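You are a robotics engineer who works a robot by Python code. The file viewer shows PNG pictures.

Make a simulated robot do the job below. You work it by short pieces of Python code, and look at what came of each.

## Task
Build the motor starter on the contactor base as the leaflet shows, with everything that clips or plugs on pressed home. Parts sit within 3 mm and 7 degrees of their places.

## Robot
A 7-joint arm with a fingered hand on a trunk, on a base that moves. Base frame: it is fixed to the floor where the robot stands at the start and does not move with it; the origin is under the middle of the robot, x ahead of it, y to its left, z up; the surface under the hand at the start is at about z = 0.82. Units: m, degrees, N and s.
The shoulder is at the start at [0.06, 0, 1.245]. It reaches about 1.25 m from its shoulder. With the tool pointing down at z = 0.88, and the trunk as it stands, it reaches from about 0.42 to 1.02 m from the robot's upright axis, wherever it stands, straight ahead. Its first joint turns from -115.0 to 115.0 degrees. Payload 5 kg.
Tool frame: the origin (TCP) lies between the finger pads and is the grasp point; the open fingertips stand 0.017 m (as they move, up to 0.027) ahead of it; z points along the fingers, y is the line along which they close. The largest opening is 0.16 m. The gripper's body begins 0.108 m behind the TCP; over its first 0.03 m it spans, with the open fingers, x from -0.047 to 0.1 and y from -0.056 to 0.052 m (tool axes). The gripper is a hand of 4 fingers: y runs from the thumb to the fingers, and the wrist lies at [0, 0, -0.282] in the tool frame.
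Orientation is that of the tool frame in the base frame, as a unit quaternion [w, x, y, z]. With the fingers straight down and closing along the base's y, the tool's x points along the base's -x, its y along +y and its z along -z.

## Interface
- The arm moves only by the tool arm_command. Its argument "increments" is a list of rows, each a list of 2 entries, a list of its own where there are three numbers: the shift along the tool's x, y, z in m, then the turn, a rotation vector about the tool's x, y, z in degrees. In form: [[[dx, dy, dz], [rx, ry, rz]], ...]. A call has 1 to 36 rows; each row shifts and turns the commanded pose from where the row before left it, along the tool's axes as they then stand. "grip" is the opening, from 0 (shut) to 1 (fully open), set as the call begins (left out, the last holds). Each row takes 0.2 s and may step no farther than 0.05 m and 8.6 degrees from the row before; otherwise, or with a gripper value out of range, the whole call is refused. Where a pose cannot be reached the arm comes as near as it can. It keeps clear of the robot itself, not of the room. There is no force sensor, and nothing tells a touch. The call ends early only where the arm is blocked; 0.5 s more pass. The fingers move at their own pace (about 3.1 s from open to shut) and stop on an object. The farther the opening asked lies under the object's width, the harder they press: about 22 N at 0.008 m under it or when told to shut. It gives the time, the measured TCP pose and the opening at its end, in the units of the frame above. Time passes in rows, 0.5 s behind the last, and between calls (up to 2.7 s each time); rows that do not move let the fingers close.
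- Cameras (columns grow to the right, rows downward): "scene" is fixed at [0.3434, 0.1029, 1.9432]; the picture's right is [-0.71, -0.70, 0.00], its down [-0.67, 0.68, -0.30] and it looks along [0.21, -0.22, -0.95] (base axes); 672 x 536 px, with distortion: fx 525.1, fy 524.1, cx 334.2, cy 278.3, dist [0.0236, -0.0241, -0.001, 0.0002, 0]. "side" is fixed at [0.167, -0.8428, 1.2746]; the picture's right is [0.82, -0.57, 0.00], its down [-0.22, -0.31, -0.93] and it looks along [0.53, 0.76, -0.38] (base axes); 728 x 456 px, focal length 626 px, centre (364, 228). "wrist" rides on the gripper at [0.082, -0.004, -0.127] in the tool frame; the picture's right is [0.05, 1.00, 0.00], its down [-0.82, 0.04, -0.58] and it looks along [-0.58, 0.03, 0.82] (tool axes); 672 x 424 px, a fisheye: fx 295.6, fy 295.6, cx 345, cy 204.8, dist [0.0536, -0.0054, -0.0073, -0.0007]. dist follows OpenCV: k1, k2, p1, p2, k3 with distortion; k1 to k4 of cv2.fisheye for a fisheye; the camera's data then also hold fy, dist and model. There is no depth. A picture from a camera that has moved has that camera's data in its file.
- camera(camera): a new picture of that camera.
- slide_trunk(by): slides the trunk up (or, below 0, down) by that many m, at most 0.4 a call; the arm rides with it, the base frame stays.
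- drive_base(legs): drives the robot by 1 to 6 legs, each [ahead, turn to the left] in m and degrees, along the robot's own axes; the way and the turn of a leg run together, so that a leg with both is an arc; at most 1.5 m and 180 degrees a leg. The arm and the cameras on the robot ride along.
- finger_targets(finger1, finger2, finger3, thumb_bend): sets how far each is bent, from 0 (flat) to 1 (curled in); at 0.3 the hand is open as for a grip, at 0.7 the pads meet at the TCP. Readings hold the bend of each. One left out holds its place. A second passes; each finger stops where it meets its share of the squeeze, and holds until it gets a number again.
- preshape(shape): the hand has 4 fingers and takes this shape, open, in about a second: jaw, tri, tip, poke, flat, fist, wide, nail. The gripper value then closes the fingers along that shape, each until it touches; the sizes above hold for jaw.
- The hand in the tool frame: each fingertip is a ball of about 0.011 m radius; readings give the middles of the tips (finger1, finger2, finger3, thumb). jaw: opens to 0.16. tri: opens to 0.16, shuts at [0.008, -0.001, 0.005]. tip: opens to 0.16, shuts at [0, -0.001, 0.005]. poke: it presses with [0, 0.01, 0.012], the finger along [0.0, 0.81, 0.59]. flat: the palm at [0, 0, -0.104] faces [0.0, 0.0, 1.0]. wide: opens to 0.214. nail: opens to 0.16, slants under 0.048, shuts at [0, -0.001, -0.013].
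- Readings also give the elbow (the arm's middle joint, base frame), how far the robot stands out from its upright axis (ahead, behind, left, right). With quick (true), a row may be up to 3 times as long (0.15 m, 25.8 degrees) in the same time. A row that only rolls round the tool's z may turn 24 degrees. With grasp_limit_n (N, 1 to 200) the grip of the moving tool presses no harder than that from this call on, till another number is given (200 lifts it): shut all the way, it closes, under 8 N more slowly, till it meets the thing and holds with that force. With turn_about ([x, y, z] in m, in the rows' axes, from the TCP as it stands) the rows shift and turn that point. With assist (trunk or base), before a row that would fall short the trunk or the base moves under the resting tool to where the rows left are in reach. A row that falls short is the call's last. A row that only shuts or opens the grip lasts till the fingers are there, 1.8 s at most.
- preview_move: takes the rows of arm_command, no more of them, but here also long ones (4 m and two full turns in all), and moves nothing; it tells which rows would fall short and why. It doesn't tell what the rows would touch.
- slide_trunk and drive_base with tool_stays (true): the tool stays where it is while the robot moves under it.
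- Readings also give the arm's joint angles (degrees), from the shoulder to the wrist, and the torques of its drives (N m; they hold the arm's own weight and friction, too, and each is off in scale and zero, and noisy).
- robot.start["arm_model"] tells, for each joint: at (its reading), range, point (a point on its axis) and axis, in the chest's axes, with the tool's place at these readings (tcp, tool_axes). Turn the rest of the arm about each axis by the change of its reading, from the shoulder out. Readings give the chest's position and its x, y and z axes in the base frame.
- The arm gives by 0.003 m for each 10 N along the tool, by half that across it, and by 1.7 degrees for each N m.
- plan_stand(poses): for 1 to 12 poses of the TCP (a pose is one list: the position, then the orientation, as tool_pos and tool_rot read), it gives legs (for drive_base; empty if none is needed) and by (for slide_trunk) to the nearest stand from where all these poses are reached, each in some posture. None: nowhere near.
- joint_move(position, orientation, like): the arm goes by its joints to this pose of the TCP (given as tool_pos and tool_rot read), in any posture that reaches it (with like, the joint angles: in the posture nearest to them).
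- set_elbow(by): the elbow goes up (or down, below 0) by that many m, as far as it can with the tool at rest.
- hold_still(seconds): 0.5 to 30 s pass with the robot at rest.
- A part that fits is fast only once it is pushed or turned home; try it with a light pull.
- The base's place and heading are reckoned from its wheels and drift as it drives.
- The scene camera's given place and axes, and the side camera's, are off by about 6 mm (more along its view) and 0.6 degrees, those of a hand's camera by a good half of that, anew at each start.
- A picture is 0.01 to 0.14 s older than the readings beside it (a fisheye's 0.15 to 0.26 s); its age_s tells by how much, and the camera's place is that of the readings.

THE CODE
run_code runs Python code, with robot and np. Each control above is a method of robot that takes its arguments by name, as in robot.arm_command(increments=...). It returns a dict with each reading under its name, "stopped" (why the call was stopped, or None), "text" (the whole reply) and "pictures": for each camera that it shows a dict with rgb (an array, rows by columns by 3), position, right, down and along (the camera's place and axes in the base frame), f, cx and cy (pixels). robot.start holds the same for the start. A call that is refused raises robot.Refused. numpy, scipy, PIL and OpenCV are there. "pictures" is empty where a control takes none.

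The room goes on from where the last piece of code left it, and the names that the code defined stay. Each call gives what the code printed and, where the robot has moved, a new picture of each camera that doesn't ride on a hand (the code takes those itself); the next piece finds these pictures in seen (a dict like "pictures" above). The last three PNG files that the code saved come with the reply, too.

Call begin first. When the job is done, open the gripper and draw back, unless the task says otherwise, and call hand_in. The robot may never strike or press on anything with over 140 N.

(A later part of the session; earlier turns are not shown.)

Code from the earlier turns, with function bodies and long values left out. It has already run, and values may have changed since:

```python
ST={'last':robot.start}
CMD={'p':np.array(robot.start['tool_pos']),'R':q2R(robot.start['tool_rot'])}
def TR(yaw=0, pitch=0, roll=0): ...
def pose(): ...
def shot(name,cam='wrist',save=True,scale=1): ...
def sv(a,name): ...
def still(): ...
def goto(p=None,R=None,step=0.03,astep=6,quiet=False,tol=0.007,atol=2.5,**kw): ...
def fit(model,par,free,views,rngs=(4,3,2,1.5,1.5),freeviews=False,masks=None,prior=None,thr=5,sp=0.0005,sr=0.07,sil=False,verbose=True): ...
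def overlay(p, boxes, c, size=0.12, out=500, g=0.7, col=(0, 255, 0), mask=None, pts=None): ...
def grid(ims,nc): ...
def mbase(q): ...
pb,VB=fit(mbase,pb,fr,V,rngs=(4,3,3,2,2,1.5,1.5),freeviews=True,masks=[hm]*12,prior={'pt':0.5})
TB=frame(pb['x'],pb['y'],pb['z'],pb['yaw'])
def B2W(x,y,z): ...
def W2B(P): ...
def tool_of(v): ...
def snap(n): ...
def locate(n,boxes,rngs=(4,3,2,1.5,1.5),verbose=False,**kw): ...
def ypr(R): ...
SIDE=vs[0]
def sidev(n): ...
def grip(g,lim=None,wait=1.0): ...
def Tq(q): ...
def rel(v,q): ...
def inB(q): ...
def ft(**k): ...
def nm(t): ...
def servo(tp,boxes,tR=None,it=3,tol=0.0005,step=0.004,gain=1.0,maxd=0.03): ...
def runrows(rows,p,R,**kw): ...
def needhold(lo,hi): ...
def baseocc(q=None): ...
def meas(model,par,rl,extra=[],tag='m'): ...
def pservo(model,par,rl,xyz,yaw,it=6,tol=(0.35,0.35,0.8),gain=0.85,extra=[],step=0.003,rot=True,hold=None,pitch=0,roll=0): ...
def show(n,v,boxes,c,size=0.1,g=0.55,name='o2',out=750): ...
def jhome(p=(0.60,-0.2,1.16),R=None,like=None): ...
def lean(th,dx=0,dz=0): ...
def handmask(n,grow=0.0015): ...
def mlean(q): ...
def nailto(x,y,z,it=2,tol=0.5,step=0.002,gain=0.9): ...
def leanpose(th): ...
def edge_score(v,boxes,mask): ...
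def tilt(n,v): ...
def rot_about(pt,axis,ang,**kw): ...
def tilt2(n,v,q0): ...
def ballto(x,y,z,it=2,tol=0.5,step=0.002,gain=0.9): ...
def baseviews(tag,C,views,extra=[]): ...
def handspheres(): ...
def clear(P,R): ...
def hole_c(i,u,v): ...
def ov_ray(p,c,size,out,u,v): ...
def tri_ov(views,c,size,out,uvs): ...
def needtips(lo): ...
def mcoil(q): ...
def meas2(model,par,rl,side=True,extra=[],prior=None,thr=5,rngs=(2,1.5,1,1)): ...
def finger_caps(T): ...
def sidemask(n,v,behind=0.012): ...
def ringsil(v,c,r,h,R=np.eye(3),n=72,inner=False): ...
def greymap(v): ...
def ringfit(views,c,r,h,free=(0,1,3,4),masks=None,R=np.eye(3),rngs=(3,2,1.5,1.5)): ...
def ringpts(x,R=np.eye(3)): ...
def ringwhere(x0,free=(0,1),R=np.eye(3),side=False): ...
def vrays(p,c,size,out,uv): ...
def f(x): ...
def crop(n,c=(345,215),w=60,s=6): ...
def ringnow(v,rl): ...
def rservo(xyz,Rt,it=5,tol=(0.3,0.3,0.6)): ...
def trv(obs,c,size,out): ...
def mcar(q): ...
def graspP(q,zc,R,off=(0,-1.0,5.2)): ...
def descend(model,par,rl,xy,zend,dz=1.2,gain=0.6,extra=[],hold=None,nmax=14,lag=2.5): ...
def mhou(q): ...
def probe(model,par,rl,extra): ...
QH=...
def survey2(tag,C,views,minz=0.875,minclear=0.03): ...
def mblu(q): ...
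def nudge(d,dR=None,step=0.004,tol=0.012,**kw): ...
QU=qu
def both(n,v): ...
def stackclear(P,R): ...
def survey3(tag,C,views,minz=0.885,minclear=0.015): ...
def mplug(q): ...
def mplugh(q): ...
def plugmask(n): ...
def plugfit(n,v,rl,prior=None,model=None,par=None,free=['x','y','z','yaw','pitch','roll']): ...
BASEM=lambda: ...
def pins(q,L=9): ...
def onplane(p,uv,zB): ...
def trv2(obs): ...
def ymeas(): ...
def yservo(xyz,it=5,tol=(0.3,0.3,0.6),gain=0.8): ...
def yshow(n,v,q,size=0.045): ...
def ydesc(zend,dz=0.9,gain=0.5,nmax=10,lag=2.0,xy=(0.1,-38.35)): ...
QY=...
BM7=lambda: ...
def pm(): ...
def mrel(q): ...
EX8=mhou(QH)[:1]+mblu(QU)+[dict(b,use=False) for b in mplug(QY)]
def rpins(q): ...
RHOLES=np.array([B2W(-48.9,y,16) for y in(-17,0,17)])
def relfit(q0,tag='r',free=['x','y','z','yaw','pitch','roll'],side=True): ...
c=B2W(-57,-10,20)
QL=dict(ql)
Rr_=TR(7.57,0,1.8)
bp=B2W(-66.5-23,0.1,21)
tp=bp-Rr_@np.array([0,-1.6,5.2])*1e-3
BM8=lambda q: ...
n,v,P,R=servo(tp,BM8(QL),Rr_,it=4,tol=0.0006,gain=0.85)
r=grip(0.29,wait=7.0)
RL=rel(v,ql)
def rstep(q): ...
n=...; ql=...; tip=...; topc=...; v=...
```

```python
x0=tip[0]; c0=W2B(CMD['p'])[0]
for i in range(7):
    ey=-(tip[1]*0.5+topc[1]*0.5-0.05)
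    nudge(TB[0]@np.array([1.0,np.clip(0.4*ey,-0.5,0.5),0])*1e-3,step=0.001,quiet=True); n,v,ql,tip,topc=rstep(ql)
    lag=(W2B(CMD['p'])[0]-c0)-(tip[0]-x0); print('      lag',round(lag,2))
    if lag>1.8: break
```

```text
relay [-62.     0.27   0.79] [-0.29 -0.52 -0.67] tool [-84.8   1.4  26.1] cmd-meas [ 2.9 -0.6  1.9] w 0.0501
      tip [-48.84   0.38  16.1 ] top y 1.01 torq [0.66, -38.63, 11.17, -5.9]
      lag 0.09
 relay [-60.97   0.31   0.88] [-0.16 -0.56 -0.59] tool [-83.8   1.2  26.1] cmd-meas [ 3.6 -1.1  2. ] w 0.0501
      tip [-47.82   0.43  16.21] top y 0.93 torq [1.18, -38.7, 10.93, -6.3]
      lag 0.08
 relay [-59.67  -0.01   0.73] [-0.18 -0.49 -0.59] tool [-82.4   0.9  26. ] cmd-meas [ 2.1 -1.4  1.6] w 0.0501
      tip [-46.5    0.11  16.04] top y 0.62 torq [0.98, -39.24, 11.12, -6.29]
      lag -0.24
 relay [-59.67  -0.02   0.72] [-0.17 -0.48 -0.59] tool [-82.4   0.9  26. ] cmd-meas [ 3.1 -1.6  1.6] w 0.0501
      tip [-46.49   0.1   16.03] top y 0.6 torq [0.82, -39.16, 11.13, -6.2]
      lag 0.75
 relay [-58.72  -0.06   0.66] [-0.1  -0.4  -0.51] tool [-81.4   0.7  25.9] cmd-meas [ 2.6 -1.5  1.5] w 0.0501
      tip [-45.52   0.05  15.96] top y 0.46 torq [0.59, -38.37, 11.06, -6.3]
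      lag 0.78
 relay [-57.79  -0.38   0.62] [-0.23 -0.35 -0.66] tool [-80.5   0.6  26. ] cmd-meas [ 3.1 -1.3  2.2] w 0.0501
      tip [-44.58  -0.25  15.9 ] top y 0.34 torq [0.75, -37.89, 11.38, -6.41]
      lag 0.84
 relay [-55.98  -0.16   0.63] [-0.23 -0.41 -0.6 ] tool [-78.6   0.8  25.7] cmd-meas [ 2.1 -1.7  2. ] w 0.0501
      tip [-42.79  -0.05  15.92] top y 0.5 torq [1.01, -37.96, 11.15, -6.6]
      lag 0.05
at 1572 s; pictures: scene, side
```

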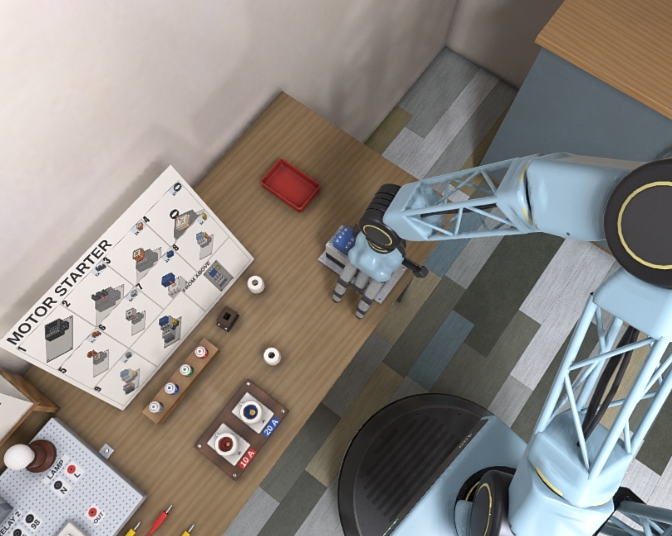

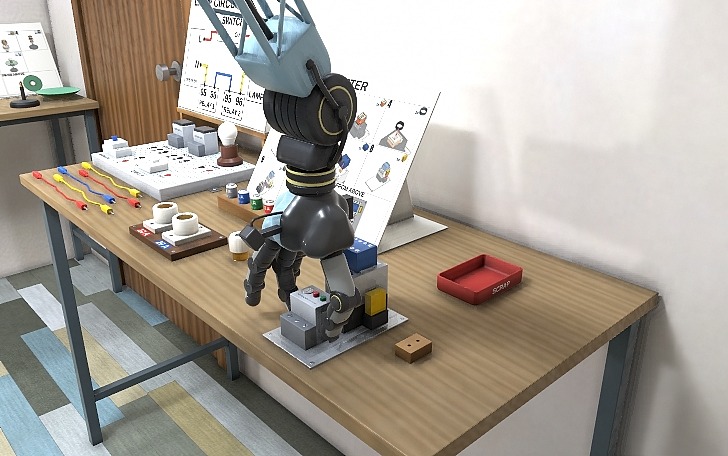

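```python
for i in range(12):
    ey=-(tip[1]*0.5+topc[1]*0.5-0.15)
    nudge(TB[0]@np.array([1.3,np.clip(0.3*ey,-0.3,0.3),0])*1e-3,step=0.001,quiet=True); n,v,ql,tip,topc=rstep(ql)
    lag=(W2B(CMD['p'])[0]-c0)-(tip[0]-x0); print('      lag',round(lag,2),(np.array(ST['last']['fingertips'])[[1,3]]*1000).round(1).tolist())
    if lag>4.5: break
c=B2W(-49,-10,25)
sv(grid([overlay(v,mrel(ql)+mbase(pb)+EX8,B2W(-55,0,28),0.15,750,g=0.7),overlay(sidev(n),mrel(ql)+mbase(pb)+EX8,c,0.1,750,g=0.7)],2),'o2')
```

```text
relay [-54.72   0.03   0.47] [-0.41 -0.49 -0.71] tool [-77.5   1.2  25.6] cmd-meas [ 2.6 -1.8  1. ] w 0.0501
      tip [-41.55   0.13  15.78] top y 0.86 torq [0.11, -37.57, 11.96, -5.79]
      lag 0.1 [[0.4, 34.0, 5.5], [-0.2, -37.8, 4.2]]
 relay [-53.3    0.19   0.63] [-0.44 -0.39 -0.56] tool [-76.    1.4  25.8] cmd-meas [ 1.4 -1.8  1.6] w 0.0502
      tip [-40.1    0.23  15.92] top y 0.87 torq [0.1, -37.49, 12.48, -5.39]
      lag -0.04 [[0.4, 34.0, 5.5], [-0.2, -37.8, 4.2]]
 relay [-53.14   0.11   0.62] [-0.32 -0.44 -0.63] tool [-75.8   1.1  25.7] cmd-meas [ 2.7 -1.6  1.6] w 0.0502
      tip [-39.95   0.2   15.92] top y 0.82 torq [0.56, -37.92, 11.1, -6.39]
      lag 1.11 [[0.4, 34.0, 5.5], [-0.2, -37.8, 4.2]]
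 relay [-50.71  -0.72   0.6 ] [-0.14 -0.37 -0.56] tool [-73.3   0.1  25.7] cmd-meas [ 1.9 -1.   1.8] w 0.0502
      tip [-37.51  -0.61  15.89] top y -0.14 torq [1.28, -38.95, 10.41, -6.86]
      lag -0.04 [[0.4, 34.0, 5.5], [-0.2, -37.8, 4.2]]
 relay [-50.04  -0.45   0.73] [-0.13 -0.5  -0.52] tool [-72.7   0.5  25.8] cmd-meas [ 2.1 -0.7  2.4] w 0.0502
      tip [-36.87  -0.35  16.04] top y 0.09 torq [0.51, -38.32, 11.47, -6.38]
      lag 0.63 [[0.4, 34.0, 5.5], [-0.2, -37.8, 4.2]]
 relay [-48.85  -0.48   0.78] [-0.33 -0.4  -0.38] tool [-71.4   0.5  26. ] cmd-meas [ 2.2 -0.9  2.6] w 0.0502
      tip [-35.65  -0.46  16.07] top y -0.01 torq [0.18, -39.94, 12.84, -7.12]
      lag 0.71 [[0.4, 34.0, 5.5], [-0.2, -37.8, 4.2]]
 relay [-49.12  -0.05   0.99] [-0.28 -0.41 -0.34] tool [-71.4   0.8  26.2] cmd-meas [ 3.5 -1.1  2.4] w 0.0502
      tip [-35.93  -0.02  16.28] top y 0.37 torq [-0.51, -40.08, 14.08, -9.35]
      lag 2.28 [[0.4, 34.0, 5.5], [-0.2, -37.8, 4.2]]
 relay [-49.12  -0.16   0.91] [-0.36 -0.35 -0.43] tool [-71.2   0.7  26. ] cmd-meas [ 4.6 -1.   2.6] w 0.0502
      tip [-35.92  -0.13  16.19] top y 0.38 torq [-0.24, -39.3, 13.95, -10.15]
      lag 3.57 [[0.4, 34.0, 5.5], [-0.2, -37.8, 4.2]]
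 relay [-49.1   -0.27   0.93] [-0.4  -0.39 -0.52] tool [-71.    0.4  25.9] cmd-meas [ 5.7 -0.7  2.7] w 0.0503
      tip [-35.9   -0.22  16.22] top y 0.36 torq [-0.04, -39.97, 13.76, -11.5]
      lag 4.86 [[0.4, 34.0, 5.5], [-0.2, -37.8, 4.2]]
at 1582 s; pictures: scene, side, o2.png
```

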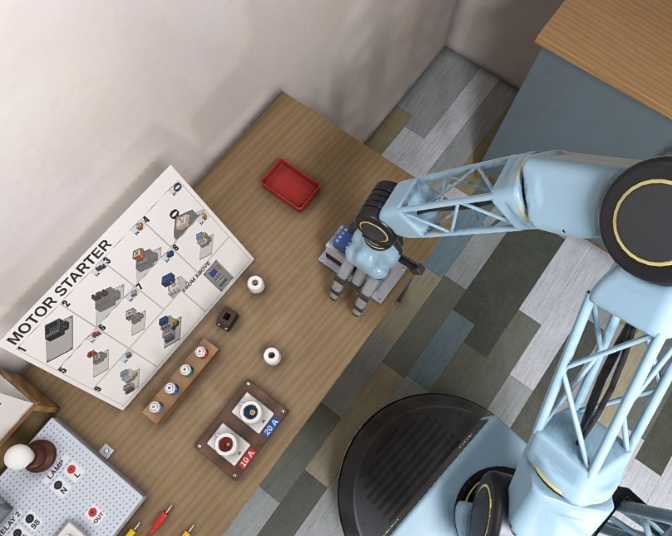

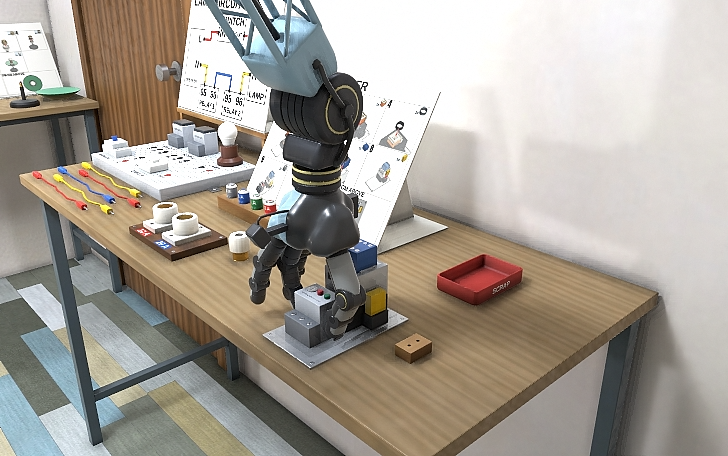

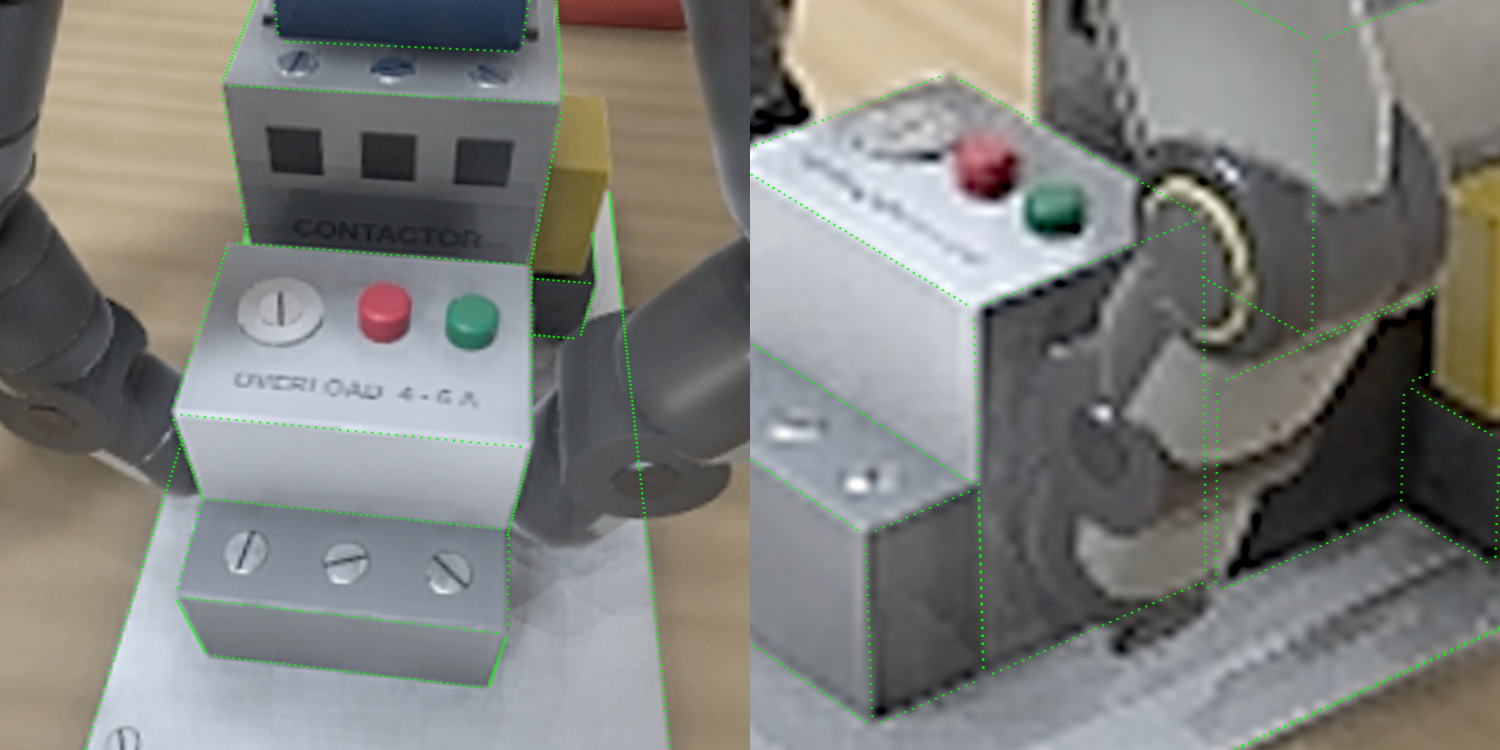

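```python
for i in range(4):
    nudge(TB[0]@np.array([1.3,0,0])*1e-3,step=0.001,quiet=True,tol=0.016); n,v,ql,tip,topc=rstep(ql); print('      pitch',ypr(tool_of(v)[1]).round(2))
    if W2B(tool_of(v)[0])[0]>-68.5: break
print('ease'); d=(CMD['p']-pose()[0])@TB[0]
nudge(TB[0]@np.array([-(d[0]-0.0012),0,0]),step=0.001,quiet=True,tol=0.016); n,v,ql,tip,topc=rstep(ql)
for i in range(4):
    nudge(TB[0]@np.array([-0.9,0,0])*1e-3,step=0.001,quiet=True,tol=0.016); n,v,ql,tip,topc=rstep(ql)
    if inB(ql)[0][0]<-49.7 or ST['last']['joint torques'][3]>-2.6: break
```

```text
relay [-49.03  -0.29   0.96] [-0.46 -0.48 -0.58] tool [-70.6   0.4  25.7] cmd-meas [ 7.  -1.1  2. ] w 0.0503
      tip [-35.86  -0.24  16.27] top y 0.42 torq [-0.18, -40.48, 14.92, -12.45]
      pitch [ 7.72 -0.45  2.07]
 relay [-49.08  -0.18   1.03] [-0.35 -0.47 -0.48] tool [-69.    0.4  25.4] cmd-meas [6.7 0.2 2.2] w 0.0503
      tip [-35.91  -0.14  16.34] top y 0.39 torq [-0.69, -40.54, 15.09, -12.59]
      pitch [ 7.76 -0.45  2.1 ]
 relay [-49.09  -0.23   1.  ] [-0.47 -0.47 -0.46] tool [-67.8   0.4  25.3] cmd-meas [ 6.  -0.4  2.7] w 0.0503
      tip [-35.91  -0.21  16.31] top y 0.37 torq [-0.56, -41.85, 15.61, -13.02]
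      pitch [ 7.73 -0.44  2.08]
ease
 relay [-49.13  -0.16   0.97] [-0.33 -0.41 -0.4 ] tool [-68.4   0.5  25.1] cmd-meas [ 2.5 -1.3  2.3] w 0.0503
      tip [-35.94  -0.13  16.26] top y 0.34 torq [0.83, -38.59, 10.78, -6.59]
 relay [-49.14  -0.16   1.  ] [-0.29 -0.42 -0.4 ] tool [-68.5   0.5  25.1] cmd-meas [ 1.7 -1.3  2.3] w 0.0503
      tip [-35.95  -0.12  16.29] top y 0.32 torq [1.62, -38.88, 9.37, -6.06]
 relay [-49.12  -0.21   0.97] [-0.33 -0.43 -0.53] tool [-68.7   0.3  25.1] cmd-meas [ 1.  -1.2  2.3] w 0.0503
      tip [-35.94  -0.15  16.27] top y 0.41 torq [2.27, -38.95, 7.78, -5.91]
 relay [-49.14  -0.18   1.01] [-0.27 -0.48 -0.46] tool [-68.9   0.4  25.3] cmd-meas [ 0.2 -1.3  2.1] w 0.0503
      tip [-35.97  -0.12  16.32] top y 0.35 torq [2.45, -39.34, 7.92, -4.72]
 relay [-49.07  -0.18   1.01] [-0.37 -0.55 -0.48] tool [-69.1   0.4  25.4] cmd-meas [-0.2 -1.8  3.2] w 0.0503
      tip [-35.92  -0.13  16.33] top y 0.41 torq [2.78, -39.84, 6.94, -4.18]
at 1590 s; pictures: scene, side
```

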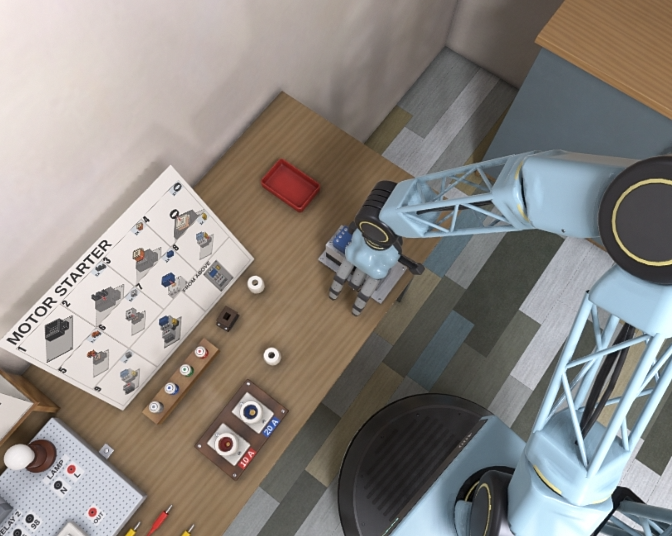

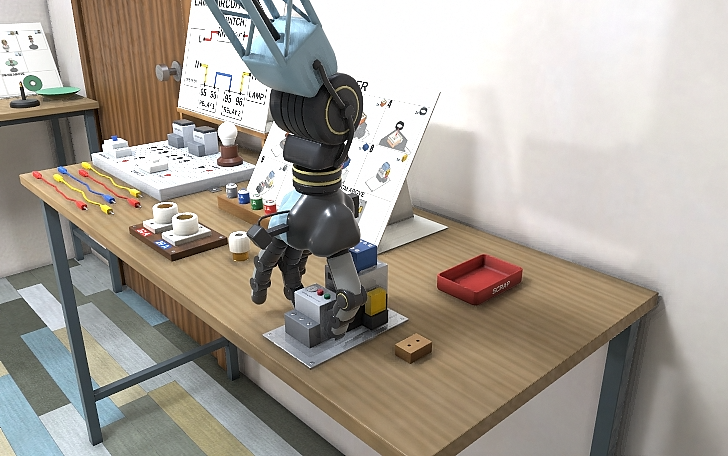

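```python
nudge(TB[0]@np.array([0.008,0,0]),step=0.001,quiet=True,tol=0.016); n,v,ql,tip,topc=rstep(ql)
d=(CMD['p']-pose()[0])@TB[0]
nudge(TB[0]@np.array([-(d[0]-0.002),0,0]),step=0.001,quiet=True,tol=0.016); n,v,ql,tip,topc=rstep(ql)
grip(0.47,wait=3)
P,R=pose(); print([round(stackclear(P+[0,0,z],R),3) for z in (0,0.03,0.06,0.1)])
nudge(TB[0]@np.array([-0.004,0,0.02]),step=0.004,quiet=True); nudge(TB[0]@np.array([-0.01,0,0.06]),step=0.006,quiet=True)
n,v,QL=relfit(ql)
sv(grid([overlay(v,[],B2W(-40,0,40),0.18,750,g=0.7),overlay(sidev(n),[],B2W(-35,0,40),0.2,750,g=0.8)],2),'o2')
```

```text
relay [-49.11  -0.25   1.07] [-0.46 -0.49 -0.44] tool [-67.8   0.6  25.2] cmd-meas [ 6.5 -1.3  2.7] w 0.0507
      tip [-35.94  -0.24  16.38] top y 0.33 torq [-1.02, -41.05, 15.64, -10.78]
 relay [-49.09  -0.19   0.99] [-0.35 -0.45 -0.42] tool [-68.5   0.5  25.1] cmd-meas [ 2.6 -0.7  2.5] w 0.0507
      tip [-35.91  -0.16  16.3 ] top y 0.34 torq [1.89, -40.69, 9.02, -7.0]
grip 0.47 w 0.075 tips [[0.0002, 0.0495, 0.0064], [0.0004, -0.0493, 0.0042]]
[np.float64(0.008), np.float64(0.013), np.float64(0.013), np.float64(0.015)]
 relay [-49.22  -0.29   1.24] [-0.17 -0.42 -0.43] tool [-82.7  -0.5 104.8] cmd-meas [2.3 0.8 3. ] w 0.075
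at 1603 s; pictures: scene, side, o2.png
```

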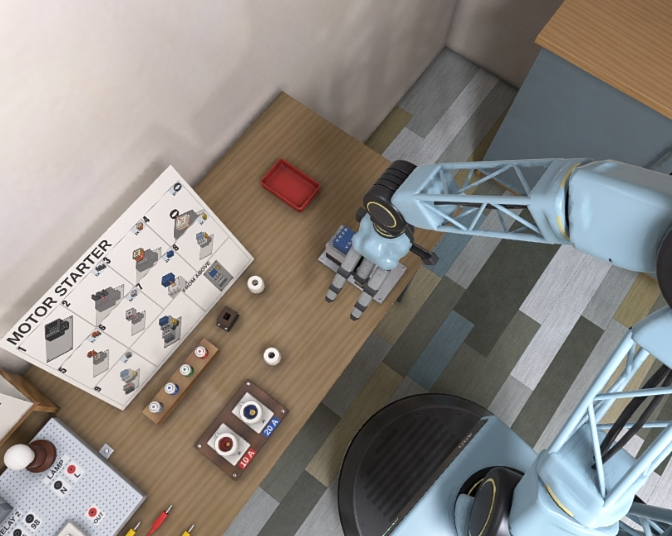

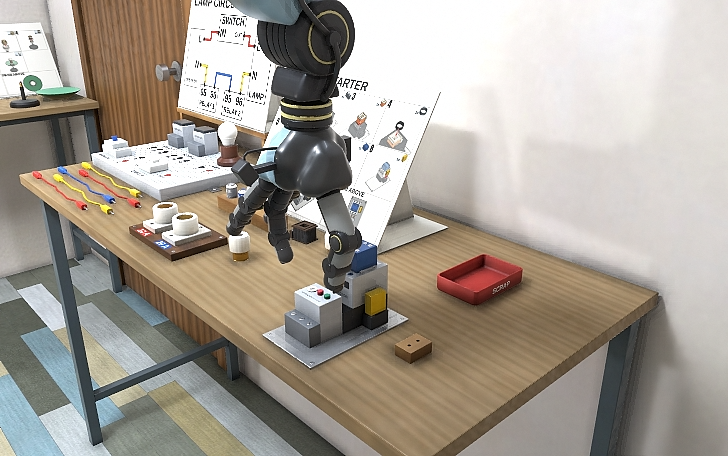

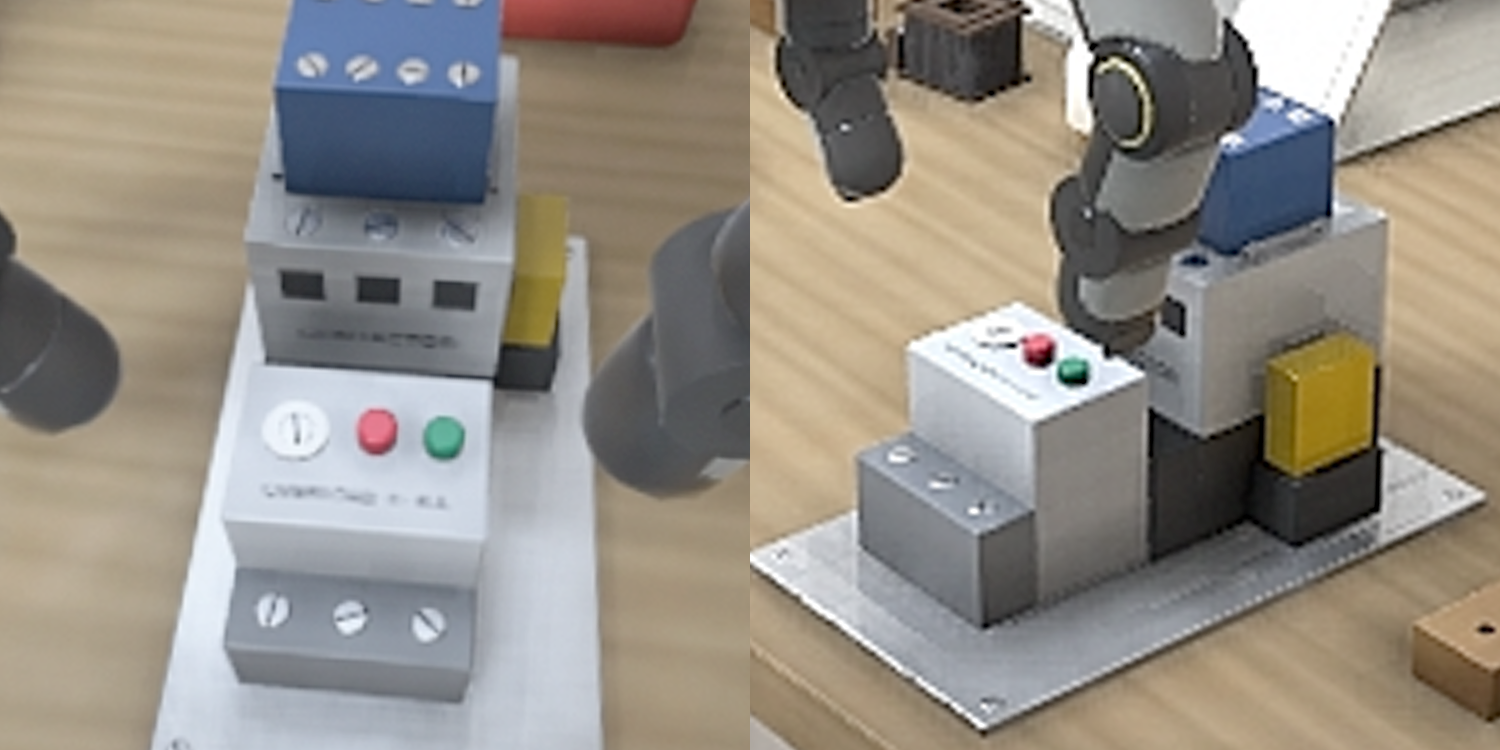

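```python
nudge([0,0,0.07],step=0.01,quiet=True); r=robot.preshape(shape='jaw'); ST['last']=r
ZN=survey3('z',B2W(-30,0,50),[(7.57,-28,0.27),(65,0,0.25),(-55,0,0.25)],minz=0.945,minclear=0.02)
ALL=dict(housing=(lambda q:mhou(q)[:1],QH),blue=(mblu,QU),plug=(mplug,QY),relay=(mrel,QL))
allb=lambda skip=None: sum([m(q) for k,(m,q) in ALL.items() if k!=skip],[])
ZV=[locate(k,mbase(pb)+[dict(b,use=False) for b in allb()]) for k in ZN]
goto(np.r_[CMD['p'][:2],1.08],quiet=True,tol=0.012); goto([0.50,0.08,1.15],TR(0,0),quiet=True,tol=0.012)
still(); sp=shot('fin_s','side',save=False); SV={k:x for k,x in SIDE.items() if k!='feat'}; SV['rgb']=sp['rgb']
for k,(m,q) in ALL.items():
    oc=[dict(b,use=False) for b in mbase(pb)+allb(k)]
    q2,_=fit(lambda q:m(q)+oc,q,['x','y','z','yaw','pitch','roll'],ZV+[SV],rngs=(2,1.5,1,1),masks=[handmask(j) for j in ZN]+[None],prior=dict(pitch=3,roll=3,yaw=3),verbose=False); print(k,*inB(q2))
sv(grid([overlay(v,[],B2W(-35,0,45),0.2,600,g=0.75) for v in ZV+[SV]],2),'o2')
sc=shot('fin_c','scene',save=False)
sv(np.vstack([np.hstack([robot.start['pictures']['scene']['rgb'],sc['rgb']]),np.hstack([robot.start['pictures']['side']['rgb'][:,:672],sp['rgb'][:,:672]])]),'o3')
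print(ST['last']['gripper_width'],pose()[0])
```

```text
7.57 -28 0.27 [ 0.5538 -0.2087  0.9916] (np.float64(0.222), np.float64(0.237)) 0.055 0.055
65 0 0.27 [ 0.547  -0.2705  0.9678] (np.float64(0.289), np.float64(0.361)) 0.068 0.043
-55 0 0.27 [ 0.5288 -0.1437  0.9678] (np.float64(0.171), np.float64(0.346)) 0.042 0.039
housing [ 0.   -0.23 32.84] [ 0.2  -0.01 -0.5 ]
blue [ 0.13 -0.01 77.64] [ 0.02 -0.39 -0.51]
plug [  0.   -38.51  20.34] [-1.35 -0.41  0.14]
relay [-49.38  -0.16   1.2 ] [-0.05 -0.15 -0.34]
0.1596 [0.4964 0.0812 1.1457]
at 1619 s; pictures: scene, side, o2.png, o3.png
```

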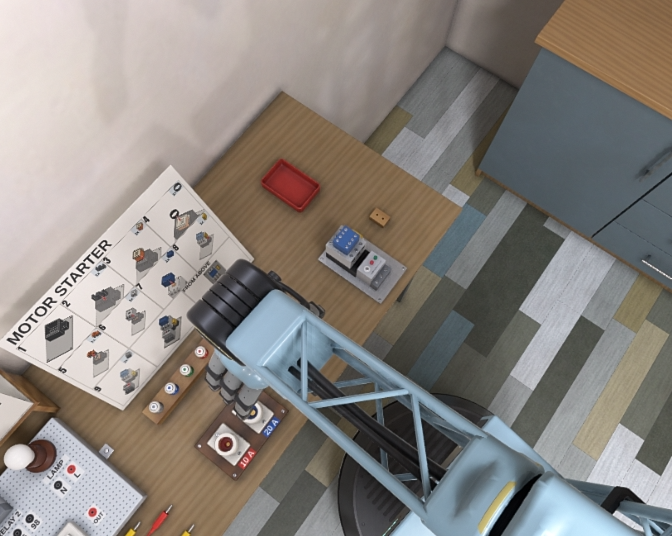

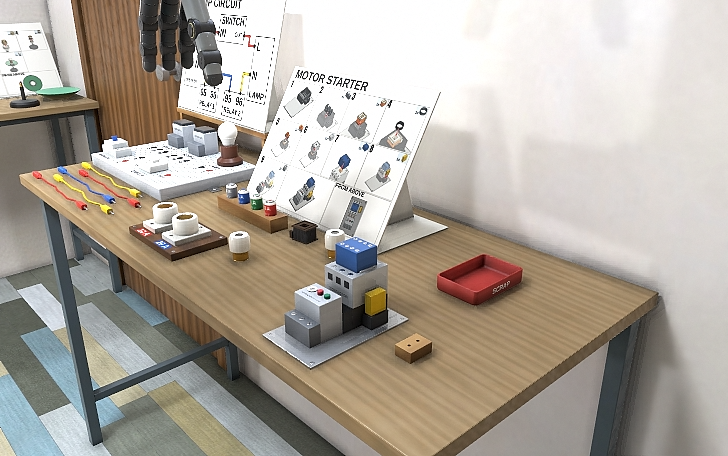

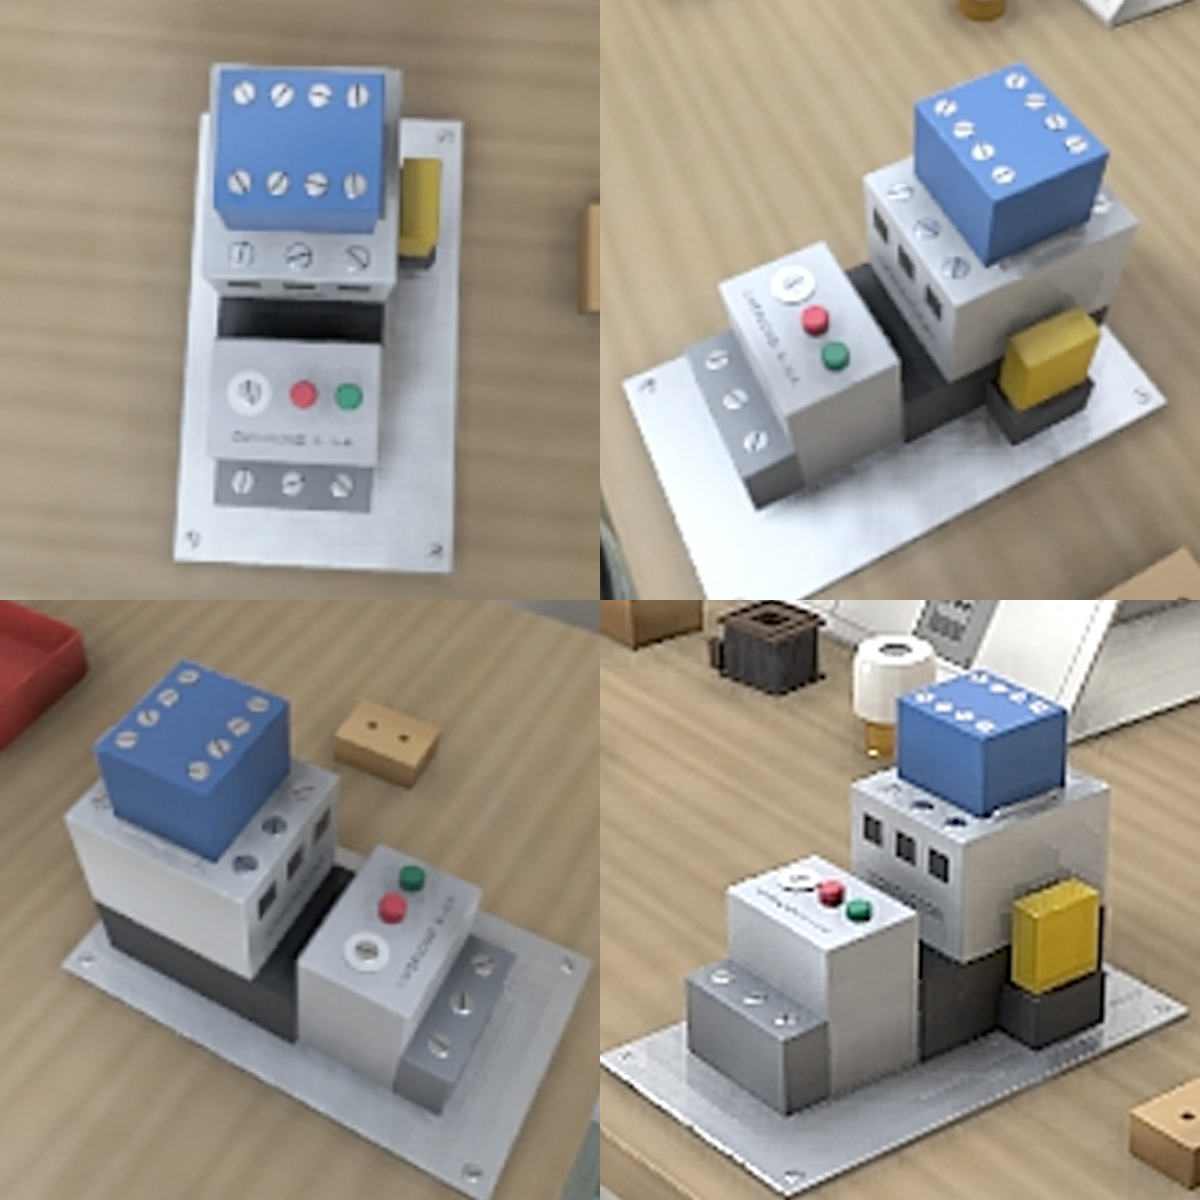

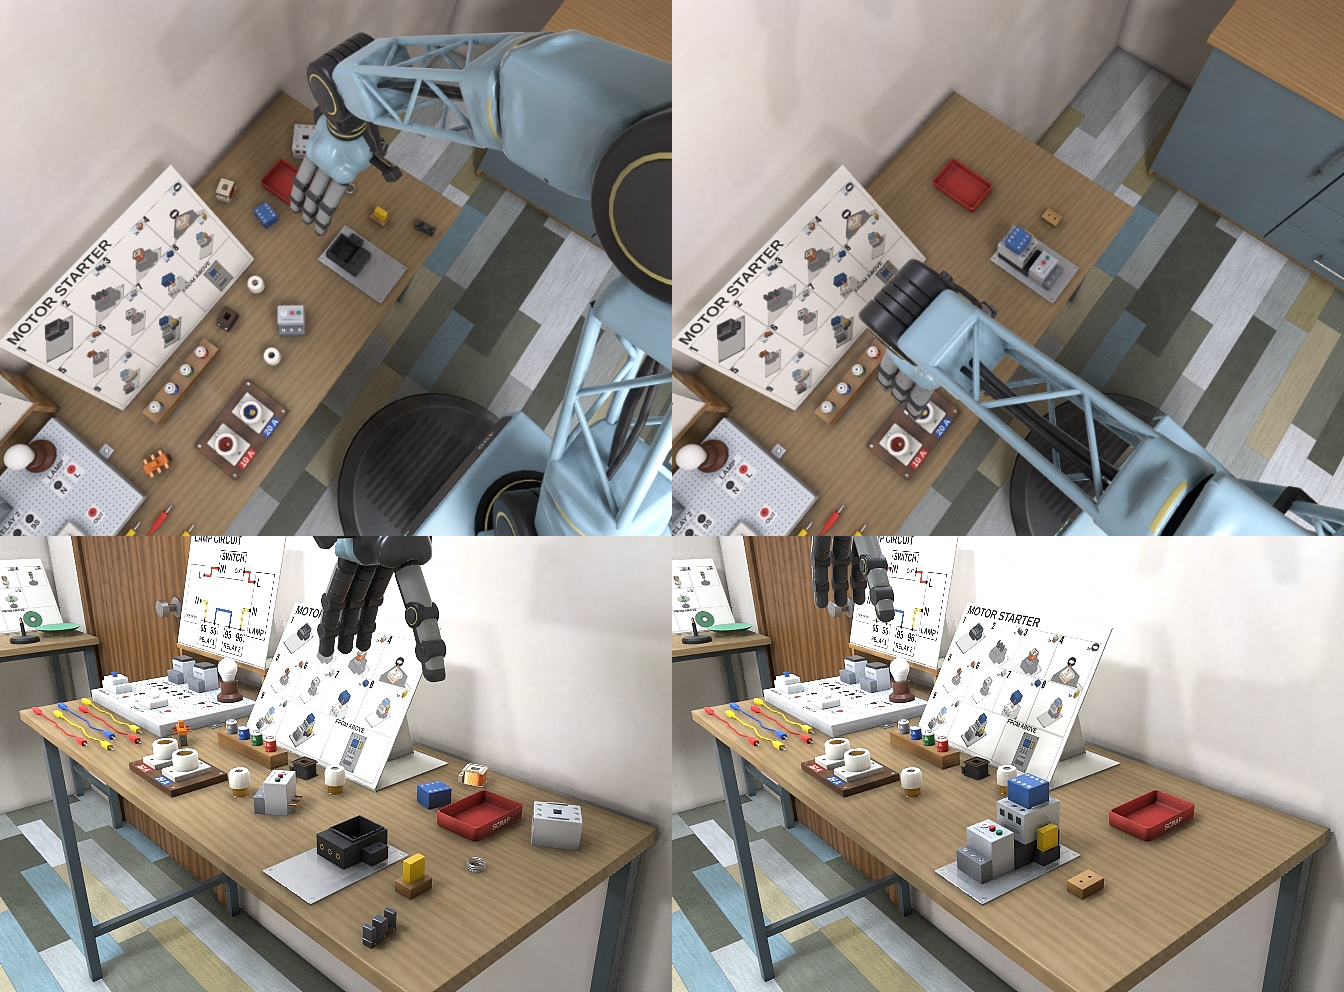

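Request:
hand_in()

```text
Handed in.
```

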